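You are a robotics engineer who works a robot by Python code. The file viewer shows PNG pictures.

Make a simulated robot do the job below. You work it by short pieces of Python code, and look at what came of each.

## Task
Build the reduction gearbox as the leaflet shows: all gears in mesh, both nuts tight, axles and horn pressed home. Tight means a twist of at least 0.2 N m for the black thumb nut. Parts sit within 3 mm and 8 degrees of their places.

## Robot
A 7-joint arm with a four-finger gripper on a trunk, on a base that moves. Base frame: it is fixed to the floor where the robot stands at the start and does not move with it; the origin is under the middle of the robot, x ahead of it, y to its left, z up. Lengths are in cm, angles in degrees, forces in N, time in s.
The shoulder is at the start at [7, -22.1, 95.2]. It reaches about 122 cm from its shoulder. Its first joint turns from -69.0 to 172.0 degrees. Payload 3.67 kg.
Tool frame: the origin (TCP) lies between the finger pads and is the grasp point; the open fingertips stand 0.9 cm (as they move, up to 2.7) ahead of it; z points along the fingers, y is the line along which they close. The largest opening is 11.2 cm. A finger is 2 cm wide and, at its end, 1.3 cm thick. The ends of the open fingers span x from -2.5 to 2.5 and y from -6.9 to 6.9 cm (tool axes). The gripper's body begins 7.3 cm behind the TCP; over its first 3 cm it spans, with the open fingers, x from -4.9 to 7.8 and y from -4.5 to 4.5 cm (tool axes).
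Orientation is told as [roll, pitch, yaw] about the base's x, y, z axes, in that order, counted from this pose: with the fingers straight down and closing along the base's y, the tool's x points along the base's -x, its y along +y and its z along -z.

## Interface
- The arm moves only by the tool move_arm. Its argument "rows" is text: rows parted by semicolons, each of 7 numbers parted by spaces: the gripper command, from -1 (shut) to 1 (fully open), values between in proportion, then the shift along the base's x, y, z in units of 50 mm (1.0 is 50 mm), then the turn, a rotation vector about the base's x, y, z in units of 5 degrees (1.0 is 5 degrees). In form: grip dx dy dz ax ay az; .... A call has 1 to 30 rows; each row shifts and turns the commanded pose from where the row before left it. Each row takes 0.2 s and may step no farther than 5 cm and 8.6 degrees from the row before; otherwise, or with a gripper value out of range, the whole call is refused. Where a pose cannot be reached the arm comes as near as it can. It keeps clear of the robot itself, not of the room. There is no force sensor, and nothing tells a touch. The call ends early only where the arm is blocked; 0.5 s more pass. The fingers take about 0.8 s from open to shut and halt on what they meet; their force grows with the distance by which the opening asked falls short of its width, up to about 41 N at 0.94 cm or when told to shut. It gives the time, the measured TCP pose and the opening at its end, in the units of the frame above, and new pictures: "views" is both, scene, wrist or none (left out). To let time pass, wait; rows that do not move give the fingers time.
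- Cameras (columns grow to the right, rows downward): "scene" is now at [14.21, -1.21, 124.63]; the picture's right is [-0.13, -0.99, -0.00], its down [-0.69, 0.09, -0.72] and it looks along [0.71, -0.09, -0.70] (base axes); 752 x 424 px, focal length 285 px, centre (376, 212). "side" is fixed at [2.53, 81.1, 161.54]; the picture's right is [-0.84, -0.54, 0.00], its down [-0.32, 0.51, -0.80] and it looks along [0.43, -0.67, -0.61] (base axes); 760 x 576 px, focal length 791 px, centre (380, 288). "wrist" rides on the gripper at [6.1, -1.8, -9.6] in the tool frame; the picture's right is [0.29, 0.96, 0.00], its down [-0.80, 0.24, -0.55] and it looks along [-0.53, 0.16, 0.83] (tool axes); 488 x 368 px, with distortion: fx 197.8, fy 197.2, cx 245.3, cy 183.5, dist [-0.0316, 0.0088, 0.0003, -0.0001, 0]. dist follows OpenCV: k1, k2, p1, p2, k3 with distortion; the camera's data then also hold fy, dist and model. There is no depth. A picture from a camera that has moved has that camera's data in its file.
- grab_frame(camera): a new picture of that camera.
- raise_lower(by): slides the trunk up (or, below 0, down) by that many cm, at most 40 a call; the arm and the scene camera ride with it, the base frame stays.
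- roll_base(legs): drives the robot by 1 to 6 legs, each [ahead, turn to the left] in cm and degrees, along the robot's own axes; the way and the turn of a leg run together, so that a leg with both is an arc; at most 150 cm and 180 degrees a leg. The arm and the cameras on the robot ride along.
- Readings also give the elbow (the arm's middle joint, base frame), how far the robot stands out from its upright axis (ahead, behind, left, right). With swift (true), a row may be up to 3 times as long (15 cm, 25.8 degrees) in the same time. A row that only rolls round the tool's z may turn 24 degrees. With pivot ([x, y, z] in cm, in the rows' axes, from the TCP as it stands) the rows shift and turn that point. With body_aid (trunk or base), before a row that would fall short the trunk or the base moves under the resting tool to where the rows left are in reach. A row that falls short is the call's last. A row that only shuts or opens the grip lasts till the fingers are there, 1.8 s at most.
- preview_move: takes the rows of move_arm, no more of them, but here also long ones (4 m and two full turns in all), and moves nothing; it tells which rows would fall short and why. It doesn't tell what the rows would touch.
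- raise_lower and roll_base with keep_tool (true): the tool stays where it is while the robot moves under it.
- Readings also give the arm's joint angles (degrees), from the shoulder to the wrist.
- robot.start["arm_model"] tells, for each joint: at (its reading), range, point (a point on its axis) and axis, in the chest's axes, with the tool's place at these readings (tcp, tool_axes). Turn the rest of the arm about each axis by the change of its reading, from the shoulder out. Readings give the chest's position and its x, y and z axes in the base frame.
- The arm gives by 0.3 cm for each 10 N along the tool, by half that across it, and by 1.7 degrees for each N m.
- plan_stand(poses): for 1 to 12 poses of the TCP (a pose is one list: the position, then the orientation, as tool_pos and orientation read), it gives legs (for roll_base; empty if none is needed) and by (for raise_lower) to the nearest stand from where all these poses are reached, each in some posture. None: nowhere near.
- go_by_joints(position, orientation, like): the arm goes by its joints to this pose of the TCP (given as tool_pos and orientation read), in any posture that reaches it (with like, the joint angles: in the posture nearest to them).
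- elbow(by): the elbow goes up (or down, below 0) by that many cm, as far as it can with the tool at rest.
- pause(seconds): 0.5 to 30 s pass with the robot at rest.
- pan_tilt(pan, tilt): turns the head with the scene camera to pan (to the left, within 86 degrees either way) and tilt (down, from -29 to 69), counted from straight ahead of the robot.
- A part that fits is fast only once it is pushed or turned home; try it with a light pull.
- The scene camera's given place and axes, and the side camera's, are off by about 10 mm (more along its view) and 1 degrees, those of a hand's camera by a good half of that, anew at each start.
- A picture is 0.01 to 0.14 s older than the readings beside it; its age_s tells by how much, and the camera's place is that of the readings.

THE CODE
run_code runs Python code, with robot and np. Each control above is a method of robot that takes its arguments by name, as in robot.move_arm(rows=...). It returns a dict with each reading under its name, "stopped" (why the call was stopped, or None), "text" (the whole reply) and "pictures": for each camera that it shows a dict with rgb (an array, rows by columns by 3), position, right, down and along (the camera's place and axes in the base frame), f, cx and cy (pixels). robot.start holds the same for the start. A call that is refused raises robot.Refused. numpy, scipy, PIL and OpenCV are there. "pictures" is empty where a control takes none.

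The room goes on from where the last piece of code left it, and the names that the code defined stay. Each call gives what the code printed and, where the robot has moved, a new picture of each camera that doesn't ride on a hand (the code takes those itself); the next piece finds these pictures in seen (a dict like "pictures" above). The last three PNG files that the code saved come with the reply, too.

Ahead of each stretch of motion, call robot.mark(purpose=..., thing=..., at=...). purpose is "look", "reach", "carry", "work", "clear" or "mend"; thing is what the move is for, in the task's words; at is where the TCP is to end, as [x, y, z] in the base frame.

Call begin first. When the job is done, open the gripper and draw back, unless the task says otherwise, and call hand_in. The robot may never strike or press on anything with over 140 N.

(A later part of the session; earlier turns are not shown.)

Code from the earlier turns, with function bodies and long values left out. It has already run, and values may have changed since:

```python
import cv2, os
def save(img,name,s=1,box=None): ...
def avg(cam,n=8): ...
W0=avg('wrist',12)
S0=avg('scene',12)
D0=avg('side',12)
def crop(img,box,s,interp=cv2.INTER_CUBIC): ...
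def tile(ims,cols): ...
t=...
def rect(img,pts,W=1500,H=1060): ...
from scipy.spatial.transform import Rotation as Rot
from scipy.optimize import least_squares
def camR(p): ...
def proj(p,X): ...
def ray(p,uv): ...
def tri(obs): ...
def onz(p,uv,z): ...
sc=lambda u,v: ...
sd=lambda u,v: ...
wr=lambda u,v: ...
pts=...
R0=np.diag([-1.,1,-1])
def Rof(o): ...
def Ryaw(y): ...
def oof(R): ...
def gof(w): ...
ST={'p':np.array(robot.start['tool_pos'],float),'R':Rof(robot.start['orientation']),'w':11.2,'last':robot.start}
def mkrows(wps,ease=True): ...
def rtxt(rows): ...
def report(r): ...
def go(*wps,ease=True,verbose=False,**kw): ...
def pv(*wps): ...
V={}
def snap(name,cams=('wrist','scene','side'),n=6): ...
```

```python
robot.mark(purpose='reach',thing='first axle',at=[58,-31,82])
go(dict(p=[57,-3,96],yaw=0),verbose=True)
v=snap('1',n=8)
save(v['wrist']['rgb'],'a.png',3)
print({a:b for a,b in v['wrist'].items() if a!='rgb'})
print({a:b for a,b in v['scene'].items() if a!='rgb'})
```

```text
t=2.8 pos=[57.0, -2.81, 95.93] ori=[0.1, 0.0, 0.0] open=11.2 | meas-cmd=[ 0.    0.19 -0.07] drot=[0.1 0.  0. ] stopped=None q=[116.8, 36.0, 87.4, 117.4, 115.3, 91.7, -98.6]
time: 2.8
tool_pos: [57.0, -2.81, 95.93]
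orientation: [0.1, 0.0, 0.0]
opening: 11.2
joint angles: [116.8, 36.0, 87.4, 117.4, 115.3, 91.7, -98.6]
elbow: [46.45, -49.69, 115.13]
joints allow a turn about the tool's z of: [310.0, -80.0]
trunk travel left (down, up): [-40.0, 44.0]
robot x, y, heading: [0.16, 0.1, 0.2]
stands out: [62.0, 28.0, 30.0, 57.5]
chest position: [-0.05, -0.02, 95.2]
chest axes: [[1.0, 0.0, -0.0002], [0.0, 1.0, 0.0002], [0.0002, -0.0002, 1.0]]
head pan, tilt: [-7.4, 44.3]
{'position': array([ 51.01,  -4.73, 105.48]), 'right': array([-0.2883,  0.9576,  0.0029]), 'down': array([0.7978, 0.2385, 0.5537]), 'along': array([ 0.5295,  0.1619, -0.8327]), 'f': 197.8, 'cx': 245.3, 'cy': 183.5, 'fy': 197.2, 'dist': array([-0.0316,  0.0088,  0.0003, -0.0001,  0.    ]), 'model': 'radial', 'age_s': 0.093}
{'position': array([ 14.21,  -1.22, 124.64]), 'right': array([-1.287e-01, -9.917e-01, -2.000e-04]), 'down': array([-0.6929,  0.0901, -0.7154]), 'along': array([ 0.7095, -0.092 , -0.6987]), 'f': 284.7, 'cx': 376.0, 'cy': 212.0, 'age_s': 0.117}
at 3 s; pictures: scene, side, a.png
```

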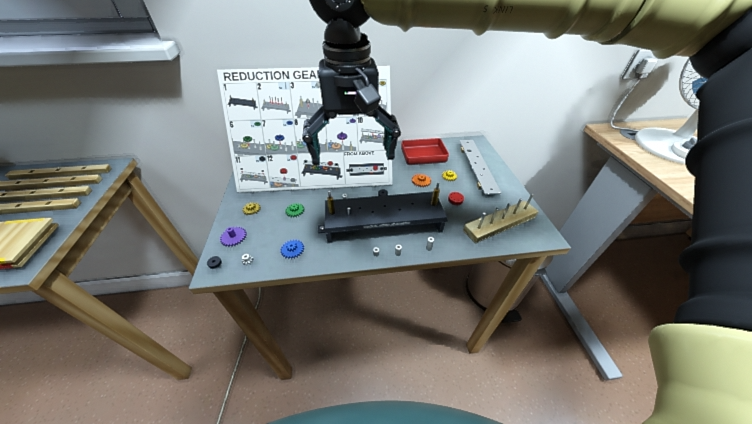

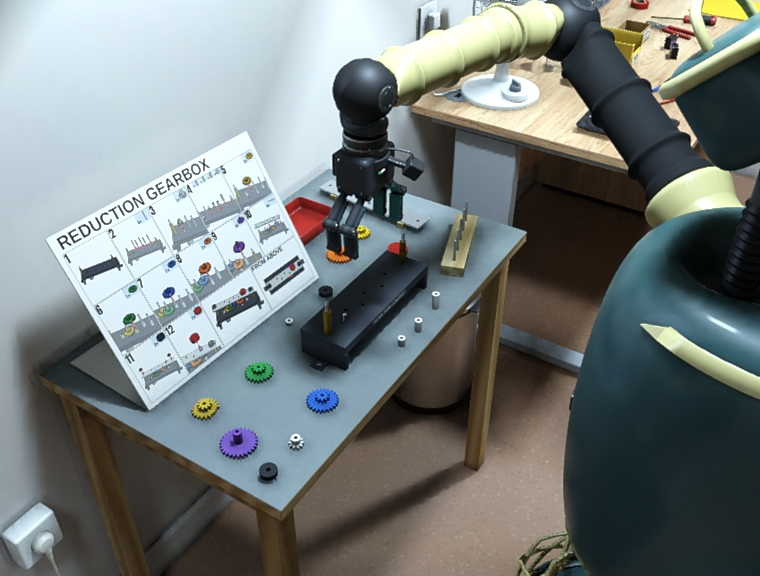

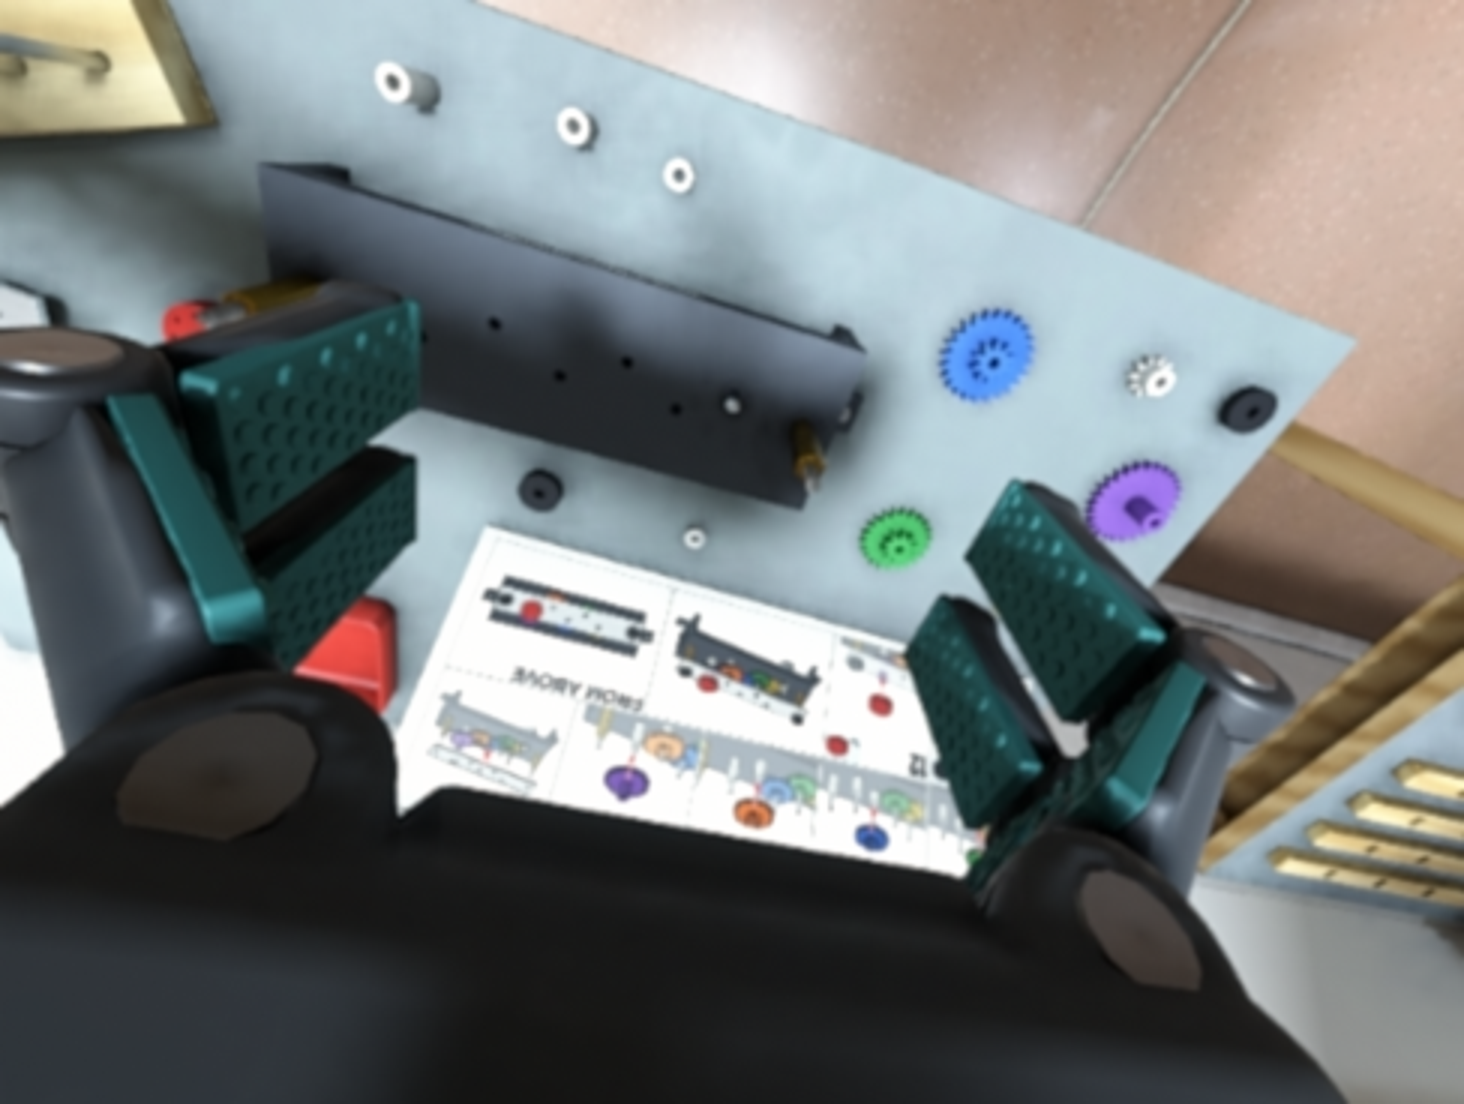

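```python
for i in range(3):
    r=robot.grab_frame(camera='wrist'); p=r['pictures']['wrist']; print(r.keys(),p['position'],p['along'],p['right'],p['age_s'])
go(dict(p=[59,-19,92],yaw=8),verbose=False)
v=snap('2',n=8)
save(v['wrist']['rgb'],'a.png',3)
print({a:b for a,b in v['wrist'].items() if a!='rgb'}, v['r']['elbow'])
```

```text
dict_keys(['stopped', 'text', 'taken', 'pictures']) [ 51.01  -4.73 105.48] [ 0.5295  0.1619 -0.8327] [-0.2883  0.9576  0.0029] 0.093
dict_keys(['stopped', 'text', 'taken', 'pictures']) [ 51.01  -4.73 105.48] [ 0.5295  0.1619 -0.8327] [-0.2883  0.9576  0.0029] 0.093
dict_keys(['stopped', 'text', 'taken', 'pictures']) [ 51.01  -4.73 105.48] [ 0.5295  0.1619 -0.8327] [-0.2883  0.9576  0.0029] 0.093
t=4.6 pos=[59.08, -18.89, 91.9] ori=[0.4, 0.1, 8.1] open=11.2 | meas-cmd=[ 0.08  0.11 -0.1 ] drot=[0.38 0.16 0.1 ] stopped=None q=[113.2, 53.8, 86.2, 121.3, 109.7, 95.3, -119.9]
{'position': array([ 53.34, -21.64, 101.4 ]), 'right': array([-0.4184,  0.9082,  0.0063]), 'down': array([0.7566, 0.3447, 0.5556]), 'along': array([ 0.5025,  0.2373, -0.8313]), 'f': 197.8, 'cx': 245.3, 'cy': 183.5, 'fy': 197.2, 'dist': array([-0.0316,  0.0088,  0.0003, -0.0001,  0.    ]), 'model': 'radial', 'age_s': 0.1} [38.1, -62.01, 108.14]
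at 5 s; pictures: scene, side, a.png
```

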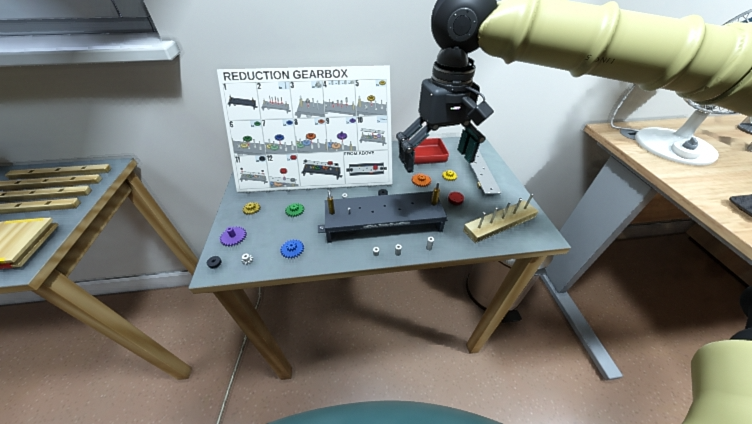

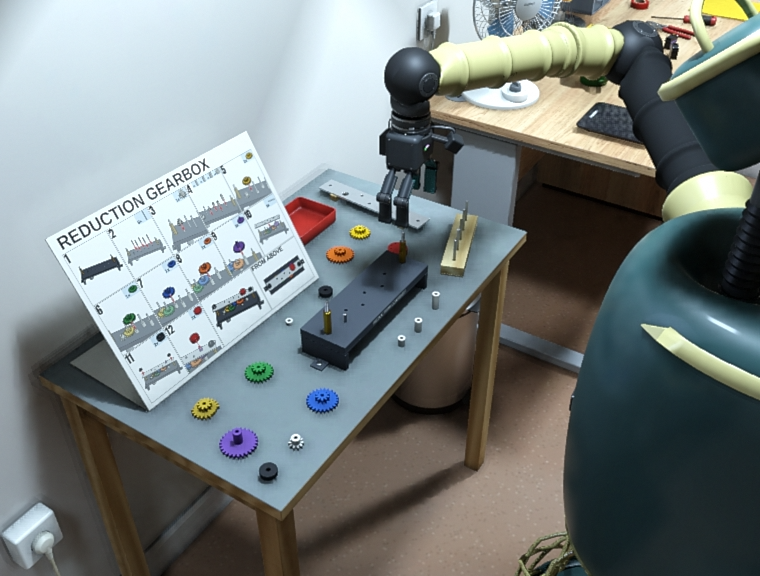

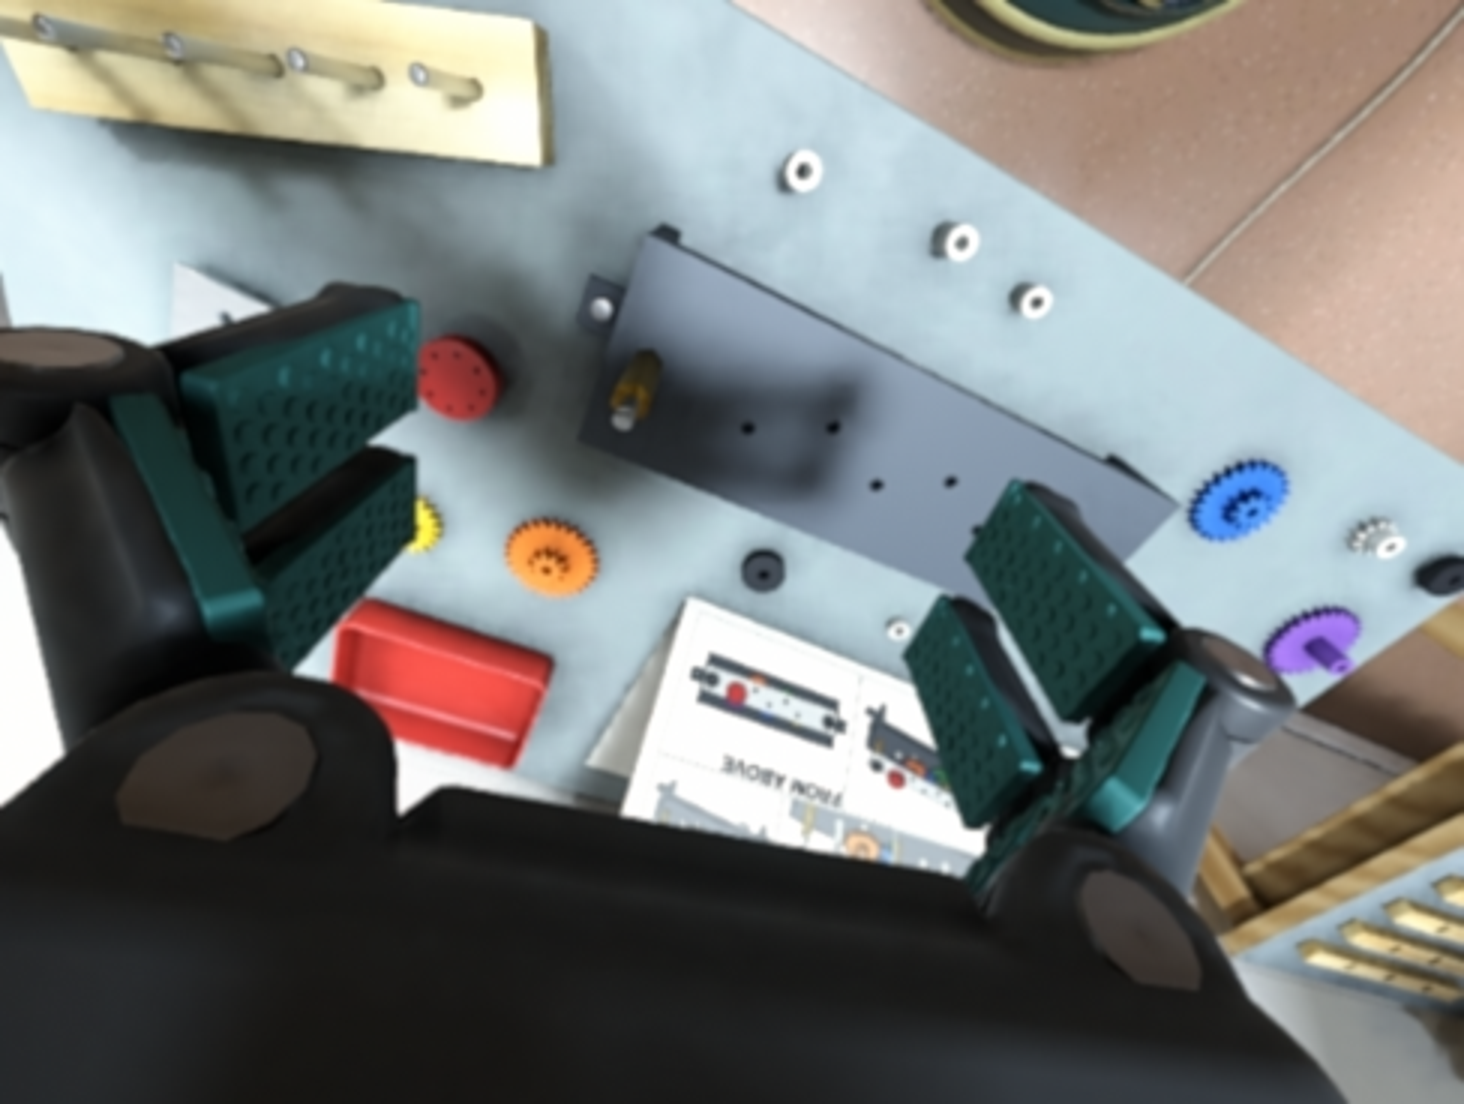

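```python
def blob(img,uv,rad=2.5,pol=-1,ch=None):
    g=img.mean(2) if ch is None else img[...,ch]
    u,v=uv
    for it in range(3):
        x0,y0=int(round(u)),int(round(v)); k=int(np.ceil(rad))+1
        yy,xx=np.mgrid[y0-k:y0+k+1,x0-k:x0+k+1]
        ok=(xx>=0)&(yy>=0)&(xx<g.shape[1])&(yy<g.shape[0])
        xx,yy=xx[ok],yy[ok]
        w=np.clip(rad+0.5-np.hypot(xx-u,yy-v),0,1)
        z=g[yy,xx]
        def f(q): return w*(q[0]+q[1]*np.exp(-((xx-q[2])**2+(yy-q[3])**2)/(2*q[4]**2))-z)
        b=np.median(z[w>0]); a=(z[w>0.9].min()-b) if pol<0 else (z[w>0.9].max()-b)
        s=least_squares(f,[b,a,u,v,rad/2.5],bounds=([-500,-1000 if pol<0 else 0,uv[0]-2,uv[1]-2,0.3],[800,0.001 if pol<0 else 1000,uv[0]+2,uv[1]+2,rad]))
        u,v=s.x[2:4]
    return np.array([u,v])
for k in '012':
    v=V[k]; Rm=Rof(v['r']['orientation']); p=v['wrist']
    print(np.round(Rm.T@(p['position']-v['r']['tool_pos']),2), np.round(camR(p)@Rm,4).tolist())
def grid(img,box,s,step=10,marks=(),gamma=1):
    im=img if gamma==1 else 255*(np.clip(img,0,255)/255)**gamma
    a=crop(im,box,s).copy(); x0,y0,x1,y1=box
    for x in range((x0+step-1)//step*step,x1,step):
        X=int((x-x0+.5)*s); cv2.line(a,(X,0),(X,8),(255,255,0),1); cv2.putText(a,str(x),(X+2,20),0,0.4,(255,0,0),1)
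    for y in range((y0+step-1)//step*step,y1,step):
        Y=int((y-y0+.5)*s); cv2.line(a,(0,Y),(8,Y),(255,255,0),1); cv2.putText(a,str(y),(10,Y+4),0,0.4,(255,0,0),1)
    for m in marks:
        m=np.asarray(m)
        if m.ndim==1:
            X,Y=(m[0]-x0+.5)*s-.5,(m[1]-y0+.5)*s-.5
            cv2.drawMarker(a,(int(round(X)),int(round(Y))),(255,0,255),cv2.MARKER_CROSS,7,1)
        else:
            q=((m-[x0,y0]+.5)*s-.5)*16
            cv2.polylines(a,[q.astype(np.int32)],False,(0,255,0),1,cv2.LINE_AA,4)
    return a
save(grid(V['2']['side']['rgb'],(275,170,535,380),6),'a.png')
save(grid(V['2']['scene']['rgb'],(310,130,550,270),6),'b.png')
```

```text
[ 6.06 -1.81 -9.4 ] [[0.2867, 0.9581, 0.0004], [-0.7969, 0.2387, -0.5549], [-0.5317, 0.1587, 0.8319]]
[ 5.99 -1.9  -9.55] [[0.2883, 0.9576, -0.0012], [-0.7978, 0.2395, -0.5533], [-0.5295, 0.1604, 0.833]]
[ 6.09 -1.85 -9.5 ] [[0.2863, 0.9581, 0.0009], [-0.7966, 0.2385, -0.5553], [-0.5324, 0.1583, 0.8315]]
at 5 s; pictures: a.png, b.png
```

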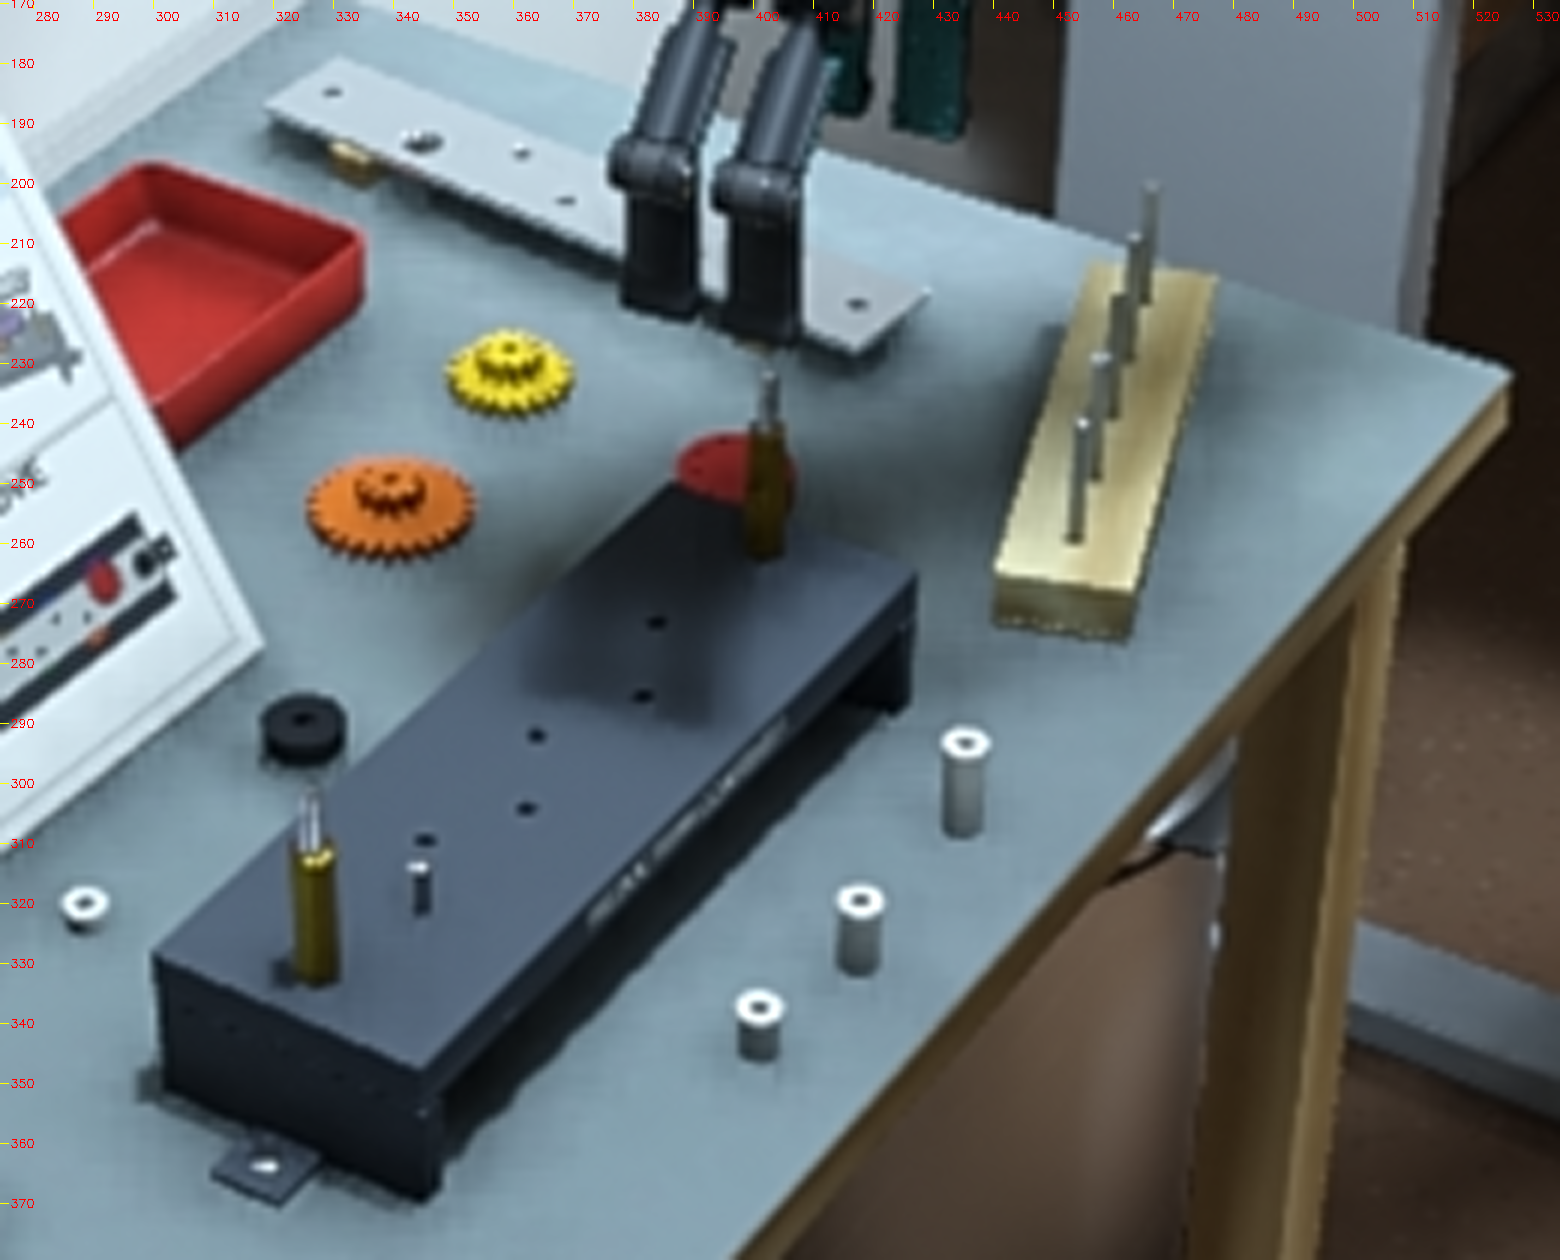

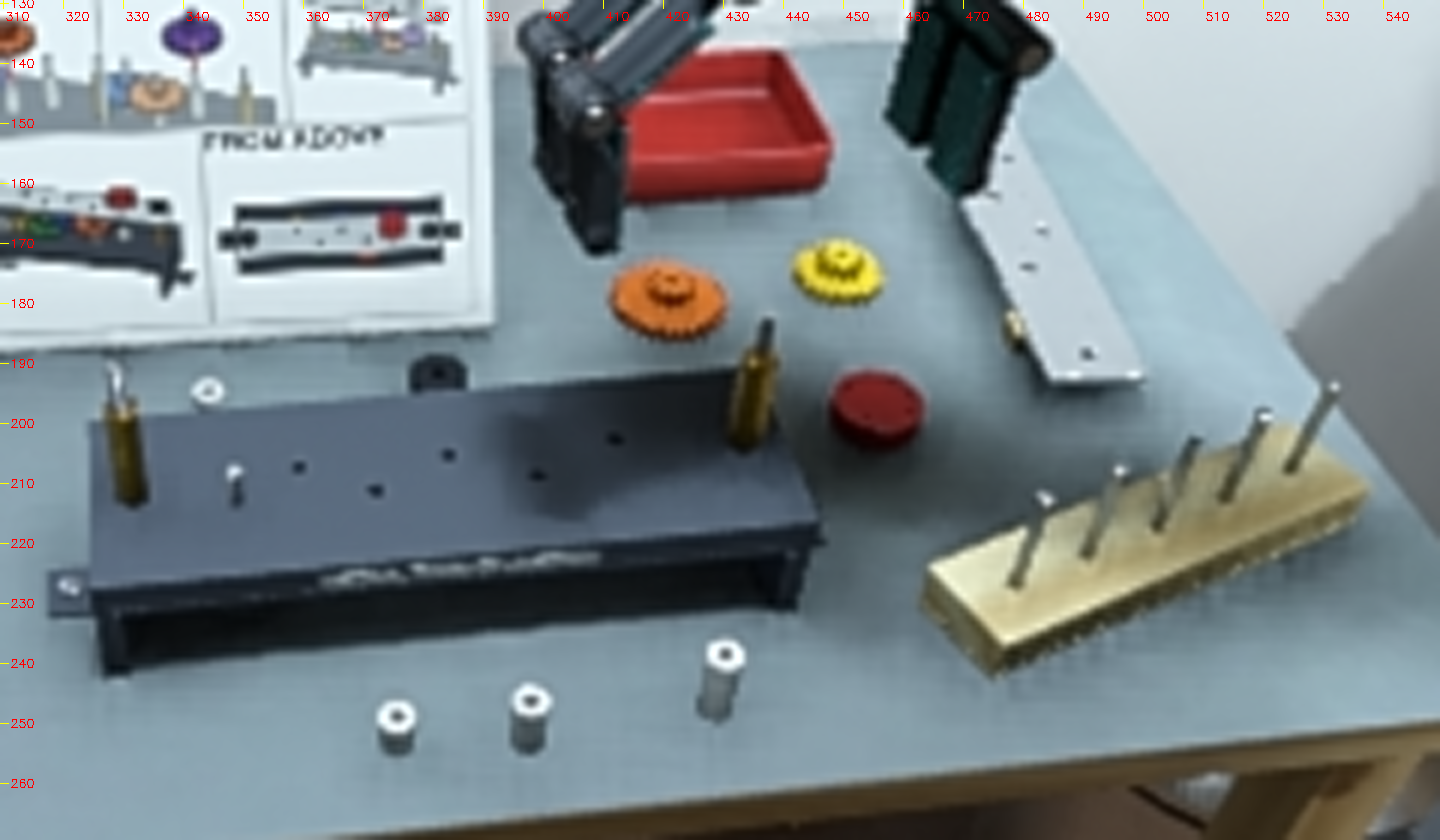

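```python
OBS=[]  # (view, cam, name, uv, sigma)
def add(view,cam,name,uv,rad=None,pol=-1,sig=None):
    uv=np.array(uv,float)
    if rad: 
        u2=blob(V[view][cam]['rgb'],uv,rad,pol)
        if np.linalg.norm(u2-uv)>1.0: print('moved',view,cam,name,uv,u2)
        uv=u2
    OBS.append((view,cam,name,uv,sig or (0.15 if rad else 0.5)))
b3=lambda u,v:((u+.5)/3-.5,(v+.5)/3-.5)
def bx(x0,y0,s): return lambda u,v:((u+.5)/s-.5+x0,(v+.5)/s-.5+y0)
sd6=bx(275,170,6); sc6=bx(310,130,6); sd4=bx(170,170,4); sc4=bx(180,130,4)
for n,uv in dict(h1=(425,840),h2=(527,808),h3=(537,735),h4=(643,696),h5=(657,622),sp1=(85,903),sp2=(759,1007),sp3=(860,900),sp4=(965,743),nutB=(303,719),orange=(391,479),yellow=(510,348),pl0=(857,304),pl3=(566,201),pl6=(332,92)).items(): add('2','side',n,sd6(*uv),1.8)
for n,uv in dict(cNL=(424,1072),cFL=(152,955),cNR=(919,574),tblR=(1513,374),postL=(310,793),postR=(770,373),motor=(419,867),ax1=(1084,424),ax2=(1102,358),ax3=(1120,297),ax4=(1135,237),ax5=(1152,186),bk1=(995,571),bk2=(1136,591),lfR=(266,650)).items(): add('2','side',n,sd6(*uv))
for n,uv in dict(blue=(610,902),green=(354,789),ybad=(137,935),purple=(268,1046),nutA=(393,1198),pinion=(503,1071)).items(): add('2','side',n,sd4(*uv),1.8)
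for n,uv in dict(pl1=(885,168),pl2=(860,139)).items(): add('0','side',n,sd4(*uv),1.8)
for n,uv in dict(h1=(298,467),h2=(376,490),h3=(448,455),h4=(538,476),h5=(615,439),sp1=(208,390),sp2=(397,716),sp3=(531,701),sp4=(725,654),nutB=(437,373),pl0=(1088,354),pl1=(1028,266),pl2=(1042,231)).items(): add('2','scene',n,sc6(*uv),1.6,sig=0.2)
for n,uv in dict(cNL=(90,590),cFL=(90,423),cNR=(820,519),postL=(114,368),postR=(767,322),motor=(234,472),ax1=(1046,498),ax2=(1121,471),ax3=(1195,441),ax4=(1264,415),ax5=(1334,388),bk1=(928,568),bk2=(998,647),orange=(672,281),yellow=(842,252),lfR=(494,321)).items(): add('2','scene',n,sc6(*uv))
for n,uv in dict(purple=(201,396),nutA=(135,525),pinion=(262,506)).items(): add('2','scene',n,sc4(*uv),1.6,sig=0.25)
for n,uv in dict(blue=(447,463),green=(458,306),ybad=(284,300),tblR=(1562,469),tblL=(38,636)).items(): add('2','scene',n,sc4(*uv))
for n,uv in dict(blue=(526,331),green=(514,487),ybad=(643,538),nutA=(756,369),pinion=(663,346),sp2=(234,190),sp3=(135,154),h4=(100,302),h5=(49,311)).items(): add('0','wrist',n,b3(*uv),1.8,sig=0.2)
add('0','wrist','tblL',b3(831,311))
for n,uv in dict(blue=(994,362),green=(899,549),nutA=(1253,412),pinion=(1160,383),sp1=(694,538),sp2=(678,175),sp3=(574,126),sp4=(393,82),h1=(676,409),h2=(627,362),h3=(560,376),h4=(494,324),nutB=(539,493),purple=(1153,521)).items(): add('1','wrist',n,b3(*uv),2.2)
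for n,uv in dict(tblL=(1357,342),cNL=(867,351),cFL=(803,510),cNR=(259,164),motor=(732,405),postL=(812,486),lfR=(489,526)).items(): add('1','wrist',n,b3(*uv))
for n,uv in dict(blue=(1249,511),pinion=(1390,547),sp1=(899,630),sp2=(1036,302),sp3=(961,243),sp4=(803,171),h2=(951,482),h3=(877,485),h4=(833,427),h5=(747,428),nutB=(763,575),orange=(546,569)).items(): add('2','wrist',n,b3(*uv),2.2)
for n,uv in dict(cNL=(1181,507),cNR=(648,235),cFR=(580,438),postR=(622,421),ax1=(419,74),ax2=(297,60),ax3=(174,46),ax4=(45,29),lfR=(689,597),bk1=(541,166),bk2=(533,20)).items(): add('2','wrist',n,b3(*uv))

RC0=np.array([[0.2867, 0.9581, 0.0004], [-0.7969, 0.2387, -0.5549], [-0.5317, 0.1587, 0.8319]]); 
u,s,vt=np.linalg.svd(RC0); RC0=u@vt; TC0=np.array([6.07,-1.82,-9.55])
def rvm(r): return Rot.from_rotvec(np.radians(r)).as_matrix()
def toolprior(view):
    v=V[view]; pm=np.array(v['r']['tool_pos']); Rm=Rof(v['r']['orientation'])
    p=v['wrist']; u,s,vt=np.linalg.svd(camR(p).T@RC0); Rc=u@vt; pc=p['position']-Rc@TC0
    return (pm+pc)/2, Rot.from_matrix([Rm,Rc]).mean().as_matrix()
CAL={'wrist':np.zeros(6),'scene':np.zeros(6),'side':np.zeros(6)}
DV={}
def mkcam(view,cam,cal=None,dv=None):
    cal=CAL[cam] if cal is None else cal
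    p=dict(V[view][cam]) 
    if cam=='wrist':
        if 'tp' not in V[view]: V[view]['tp']=toolprior(view)
        pt,Rt=V[view]['tp']
        dv=DV.get(view,np.zeros(6)) if dv is None else dv
        pt=pt+dv[:3]; Rt=rvm(dv[3:])@Rt
        p['position']=pt+Rt@(TC0+cal[:3]); R=RC0@rvm(cal[3:]).T@Rt.T
        p['tool']=(pt,Rt)
    else:
        q=V['0'][cam]
        p['position']=q['position']+cal[:3]; u,s,vt=np.linalg.svd(camR(q)); R=(u@vt)@rvm(cal[3:]).T
    p['right'],p['down'],p['along']=R
    return p
PT={}
LEVEL=[['h1','h2','h3','h4','h5','cNL','cFL','cNR','cFR'],['tblL','tblR'],['postL','postR'],['nutA','nutB'],['blue','green','ybad','yellow','orange'],['pl0','pl1','pl2'],['bk1','bk2']]
EXTRA=[]
def BA(show=True):
    names=sorted({o[2] for o in OBS}); views=sorted({o[0] for o in OBS if o[1]=='wrist'})
    for n in names:
        if n not in PT:
            o=[(mkcam(a,b),uv) for a,b,c,uv,s in OBS if c==n]
            PT[n]=tri(o)[0] if len(o)>1 else onz(*o[0],77)
    groups={}
    for o in OBS: groups.setdefault((o[0],o[1]),[]).append(o)
    ni={n:i for i,n in enumerate(names)}
    G={k:(np.array([ni[o[2]] for o in g]),np.array([o[3] for o in g]),np.array([o[4] for o in g])) for k,g in groups.items()}
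    x0=np.r_[CAL['wrist'],CAL['scene'],CAL['side'],np.concatenate([DV.get(v,np.zeros(6)) for v in views]),np.concatenate([PT[n] for n in names])]
    nv=len(views); P0=np.array([PT[n] for n in names])
    def un(x): return dict(wrist=x[:6],scene=x[6:12],side=x[12:18]),{v:x[18+6*i:24+6*i] for i,v in enumerate(views)},x[18+6*nv:].reshape(-1,3)
    def f(x):
        cal,dv,X=un(x); res=[]
        for (v,c),(idx,uv,sg) in G.items():
            e=((proj(mkcam(v,c,cal[c],dv.get(v)),X[idx])-uv)/sg[:,None]).ravel()
            res.append(np.sign(e)*np.sqrt(2*4*(np.sqrt(1+e*e/4)-1)))
        res.append(cal['wrist']/[.4,.4,.4,.5,.5,.5]); res.append(cal['scene']/[1,1,1,1,1,1]); res.append(cal['side']/[1.2,1.2,1.2,1,1,1])
        for v in views: res.append(dv[v]/[.05,.05,.05,.08,.08,.08])
        for L in LEVEL:
            z=np.array([X[ni[n],2] for n in L if n in ni])
            if len(z)>1: res.append((z-z.mean())/0.02)
        for fn in EXTRA: res.append(np.atleast_1d(fn({n:X[i] for n,i in ni.items()},cal,dv)))
        res.append((X-P0).ravel()/20)
        return np.concatenate(res)
    s=least_squares(f,x0,method='lm')
    cal,dv,X=un(s.x); CAL.update(cal); DV.update(dv); PT.update({n:X[i] for n,i in ni.items()})
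    sd_=np.sqrt(np.diag(np.linalg.pinv(s.jac.T@s.jac))); csd,_,Xsd=un(sd_)
    print('cost',round(s.cost,1),'n',len(s.fun)-len(s.x)-X.size)
    for c in CAL: print(c,np.round(CAL[c],2),'+-',np.round(csd[c],2))
    if show:
        for v in views: print(v,np.round(DV[v],2))
        for n in names: print(n,np.round(PT[n],2),np.round(Xsd[ni[n]],2))
    for v,c,n,uv,sg in OBS:
        e=proj(mkcam(v,c),PT[n])[0]-uv
        if np.linalg.norm(e)>3.5*sg: print('res',v,c,n,np.round(e,2))
BA()
```

```text
moved 2 wrist blue [416. 170.] [417.03976803 170.41724743]
cost 44.0 n 163
wrist [-0.09  0.51 -0.27  0.45 -0.31 -0.28] +- [0.32 0.32 0.35 0.08 0.17 0.13]
scene [ 0.62 -0.52 -1.9  -0.22  0.49  0.03] +- [0.36 0.37 0.38 0.11 0.19 0.15]
side [-1.31 -0.53  0.26  0.12  0.02  0.02] +- [0.42 0.4  0.41 0.1  0.15 0.13]
0 [-0.01  0.01 -0.01 -0.01  0.03  0.04]
1 [ 0.05 -0.01 -0.02 -0.02 -0.05 -0.01]
2 [-0.04  0.    0.03  0.01  0.02 -0.03]
ax1 [ 55.4  -30.93  78.85] [0.33 0.34 0.39]
ax2 [ 56.58 -34.36  78.88] [0.33 0.34 0.39]
ax3 [ 57.77 -37.75  78.9 ] [0.33 0.36 0.39]
ax4 [ 58.97 -41.17  78.89] [0.34 0.37 0.4 ]
ax5 [ 60.22 -44.84  78.7 ] [0.41 0.48 0.45]
bk1 [ 56.76 -28.04  74.29] [0.33 0.33 0.37]
bk2 [ 52.56 -29.44  74.29] [0.33 0.33 0.37]
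blue [55.92 11.44 73.78] [0.33 0.31 0.37]
cFL [65.64  3.81 77.37] [0.33 0.31 0.36]
cFR [ 65.64 -23.04  77.37] [0.33 0.32 0.36]
cNL [56.72  3.73 77.37] [0.33 0.31 0.36]
cNR [ 56.85 -23.09  77.37] [0.32 0.32 0.36]
green [68.41 11.79 73.78] [0.33 0.3  0.37]
h1 [62.09 -4.23 77.38] [0.32 0.31 0.36]
h2 [60.51 -7.   77.37] [0.32 0.31 0.36]
h3 [ 62.11 -10.    77.37] [0.32 0.31 0.36]
h4 [ 60.51 -13.25  77.39] [0.32 0.31 0.36]
h5 [ 62.11 -16.57  77.37] [0.32 0.31 0.36]
lfR [ 75.26 -14.17  72.74] [0.33 0.31 0.39]
motor [60.56 -1.74 78.84] [0.33 0.31 0.38]
nutA [53.93 27.26 73.49] [0.34 0.31 0.37]
nutB [ 71.4  -11.04  73.48] [0.32 0.31 0.37]
orange [ 76.26 -22.73  73.77] [0.32 0.31 0.37]
pinion [54.05 20.69 73.89] [0.33 0.31 0.37]
pl0 [ 68.51 -39.66  73.96] [0.33 0.35 0.38]
pl1 [ 74.92 -39.57  73.96] [0.34 0.35 0.38]
pl2 [ 77.51 -41.36  73.96] [0.34 0.35 0.38]
pl3 [ 78.09 -36.15  76.8 ] [ 9.4  14.27 10.4 ]
pl6 [ 89.18 -37.95  76.77] [10.33 13.92  9.99]
postL [61.25  2.05 83.69] [0.32 0.31 0.37]
postR [ 61.29 -21.49  83.69] [0.32 0.32 0.37]
purple [61.28 25.16 75.12] [0.33 0.31 0.37]
sp1 [72.03 -0.95 72.98] [0.32 0.3  0.37]
sp2 [52.53 -6.78 73.75] [0.33 0.32 0.36]
sp3 [ 52.03 -11.55  74.55] [0.33 0.32 0.36]
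sp4 [ 52.64 -18.76  75.27] [0.33 0.32 0.36]
tblL [48.88 31.22 71.92] [0.35 0.33 0.38]
tblR [ 48.93 -50.69  71.92] [0.36 0.42 0.39]
ybad [70.21 22.62 73.77] [0.34 0.3  0.37]
yellow [ 77.26 -31.28  73.78] [0.32 0.32 0.37]
at 5 s; pictures: none, as the robot has not moved
```

```python
def toolcam(cal=None):
    cal=CAL['wrist'] if cal is None else cal
    p={k:V['0']['wrist'][k] for k in ('f','fy','cx','cy','dist')}
    p['position']=TC0+cal[:3]; p['right'],p['down'],p['along']=RC0@rvm(cal[3:]).T
    return p
def padlines(w,ztip,L=3.8):
    out=[]
    for sy in(-1,1):
        for a,b in((.5,2.5),(-.5,-2.5)):
            c=np.array([[a,sy*w/2,ztip-L],[a,sy*w/2,ztip],[b,sy*w/2,ztip],[b,sy*w/2,ztip-L]])
            q=np.concatenate([np.linspace(c[i],c[i+1],8) for i in range(3)])
            out.append(proj(toolcam(),q))
    return out
im=(V['1']['wrist']['rgb']+V['2']['wrist']['rgb']+V['0']['wrist']['rgb'])/3
save(tile([grid(V['1']['wrist']['rgb'],(50,85,160,230),7,marks=padlines(11.2,.9),gamma=.6),grid(V['1']['wrist']['rgb'],(290,145,400,290),7,marks=padlines(11.2,.9),gamma=.6)],2),'a.png')
save(tile([grid(V['2']['wrist']['rgb'],(50,85,160,230),7,gamma=.6),grid(V['2']['wrist']['rgb'],(290,145,400,290),7,gamma=.6)],2),'b.png')
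```

```text
at 5 s; pictures: a.png, b.png
```

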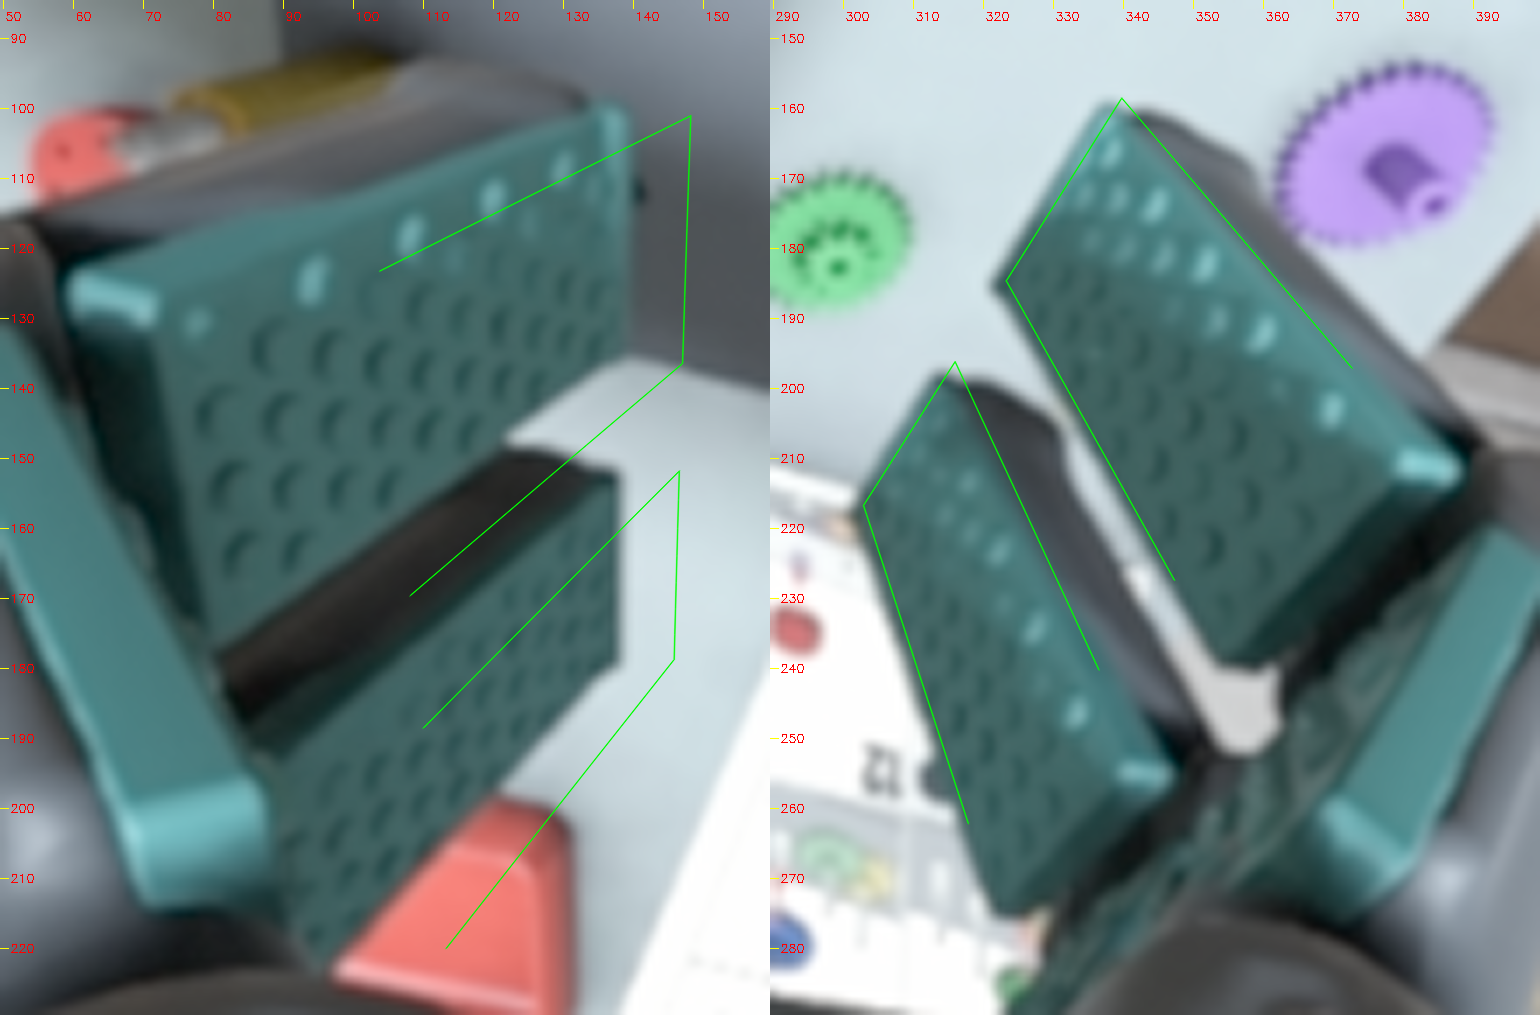

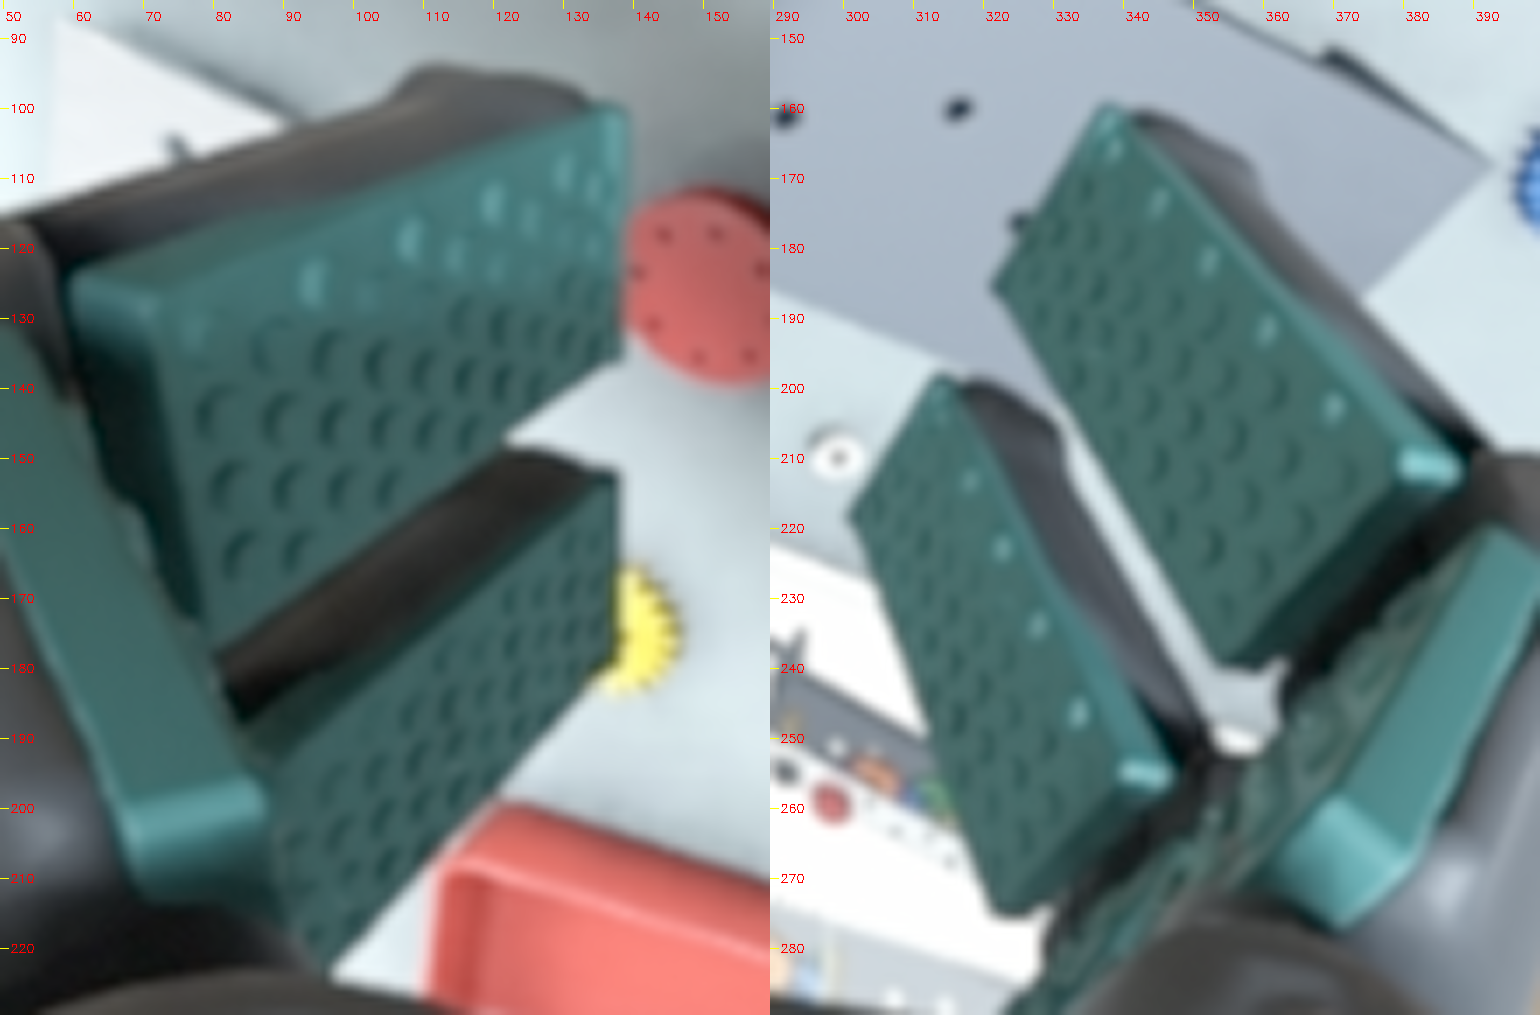

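```python
l7=bx(50,85,7); r7=bx(290-110,145,7)
PADUV=np.array([l7(630,103),l7(627,359),l7(620,471),l7(619,665),r7(1108,100),r7(989,287),r7(940,369),r7(845,517)])
PADX=np.array([[x,y,.9] for y in(-5.6,5.6) for x in (2.5,.5,-.5,-2.5)])
s=least_squares(lambda q:(proj(toolcam(np.r_[q[:3],CAL['wrist'][3:]]),PADX)-PADUV).ravel(),CAL['wrist'][:3]); print(s.x,np.round(s.fun,2))
def fpad(q):
    X=np.array([[x,y,.9] for y in(-q[3],q[3]) for x in (q[4],q[5],-q[5],-q[4])])
    return np.r_[(proj(toolcam(np.r_[q[:3],CAL['wrist'][3:]]),X)-PADUV).ravel(),(q[3]-5.6)*100]
s=least_squares(fpad,np.r_[CAL['wrist'][:3],5.6,2.5,.5]); print(s.x,np.round(s.fun,2))
EXTRA[:]=[lambda X,cal,dv:((proj(toolcam(cal['wrist']),PADX)-PADUV)/0.6).ravel()]
BA()
```

```text
[-0.15199413  0.82668139  0.059474  ] [-0.51  0.01 -0.42  0.14  0.49 -0.02  0.56 -0.07  0.   -0.13  0.19  0.
 -0.24  0.11  0.08 -0.06]
[-0.15204374  0.82668121  0.05951743  5.6         2.50021546  0.49804811] [-0.51  0.   -0.42  0.17  0.49 -0.05  0.56 -0.06  0.01 -0.14  0.17  0.03
 -0.23  0.09  0.08 -0.06 -0.  ]
cost 46.4 n 179
wrist [-0.16  0.83  0.05  0.46 -0.25 -0.29] +- [0.03 0.02 0.03 0.08 0.15 0.09]
scene [ 0.69 -0.2  -2.2  -0.23  0.53  0.04] +- [0.14 0.15 0.15 0.1  0.18 0.12]
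side [-1.22 -0.24 -0.07  0.11  0.06  0.03] +- [0.25 0.2  0.23 0.09 0.14 0.1 ]
0 [-0.02  0.01 -0.01 -0.01  0.03  0.03]
1 [ 0.04 -0.01 -0.02 -0.02 -0.05 -0.01]
2 [-0.02  0.    0.03  0.01  0.01 -0.04]
ax1 [ 55.42 -30.61  78.54] [0.08 0.1  0.16]
ax2 [ 56.61 -34.04  78.56] [0.09 0.12 0.16]
ax3 [ 57.8  -37.43  78.58] [0.09 0.15 0.17]
ax4 [ 59.   -40.85  78.57] [0.1  0.19 0.19]
ax5 [ 60.24 -44.51  78.38] [0.25 0.35 0.28]
bk1 [ 56.78 -27.72  73.98] [0.09 0.09 0.12]
bk2 [ 52.58 -29.12  73.98] [0.08 0.09 0.12]
blue [55.94 11.75 73.45] [0.08 0.05 0.08]
cFL [65.66  4.12 77.05] [0.1  0.07 0.07]
cFR [ 65.66 -22.72  77.05] [0.1  0.08 0.07]
cNL [56.74  4.04 77.05] [0.08 0.06 0.07]
cNR [ 56.88 -22.78  77.05] [0.07 0.07 0.07]
green [68.42 12.09 73.45] [0.09 0.05 0.08]
h1 [62.12 -3.92 77.06] [0.07 0.04 0.07]
h2 [60.53 -6.69 77.05] [0.06 0.04 0.07]
h3 [62.13 -9.69 77.05] [0.06 0.04 0.07]
h4 [ 60.53 -12.93  77.06] [0.06 0.04 0.07]
h5 [ 62.13 -16.26  77.05] [0.06 0.05 0.07]
lfR [ 75.27 -13.85  72.41] [0.14 0.08 0.16]
motor [60.58 -1.43 78.52] [0.1  0.07 0.13]
nutA [53.94 27.56 73.16] [0.1  0.07 0.08]
nutB [ 71.41 -10.73  73.15] [0.09 0.05 0.08]
orange [ 76.28 -22.41  73.44] [0.1  0.07 0.08]
pinion [54.07 20.99 73.56] [0.09 0.06 0.08]
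pl0 [ 68.54 -39.34  73.64] [0.12 0.15 0.12]
pl1 [ 74.94 -39.25  73.64] [0.13 0.15 0.12]
pl2 [ 77.53 -41.03  73.64] [0.14 0.16 0.12]
pl3 [ 78.13 -35.87  76.45] [ 9.39 14.27 10.4 ]
pl6 [ 89.22 -37.66  76.41] [10.32 13.92  9.99]
postL [61.27  2.36 83.36] [0.09 0.06 0.1 ]
postR [ 61.32 -21.17  83.36] [0.08 0.06 0.1 ]
purple [61.29 25.47 74.79] [0.09 0.07 0.09]
sp1 [72.05 -0.64 72.65] [0.09 0.05 0.09]
sp2 [52.55 -6.47 73.43] [0.07 0.04 0.08]
sp3 [ 52.06 -11.24  74.23] [0.07 0.05 0.08]
sp4 [ 52.66 -18.44  74.96] [0.06 0.05 0.08]
tblL [48.9  31.52 71.61] [0.11 0.12 0.14]
tblR [ 48.97 -50.38  71.61] [0.15 0.24 0.15]
ybad [70.22 22.92 73.45] [0.12 0.07 0.08]
yellow [ 77.28 -30.95  73.45] [0.11 0.11 0.08]
at 5 s; pictures: none, as the robot has not moved
```

```python
GX=1.8
a=PT['ax1']
go(dict(p=[a[0]+GX+.2,a[1]+1.2,86.5],yaw=1,w=3.0,v=16),dict(p=[a[0]+GX,a[1],82.6],yaw=0,w=2.0,v=10))
v=snap('3',n=8)
c=mkcam('3','wrist')
save(grid(v['wrist']['rgb'],(0,0,488,300),3,step=20,marks=[proj(c,PT[n])[0] for n in PT]+padlines(2.0,2.65,5)),'a.png')
save(grid(v['wrist']['rgb'],(160,60,320,220),7),'b.png')
```

```text
t=7.3 pos=[57.22, -30.55, 82.48] ori=[0.3, 0.1, -0.2] open=2.07 | meas-cmd=[-0.    0.06 -0.12] drot=[ 0.3  0.1 -0.2] stopped=None q=[108.2, 68.4, 81.1, 126.3, 100.3, 92.4, -122.2]
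at 7 s; pictures: scene, side, a.png, b.png
```

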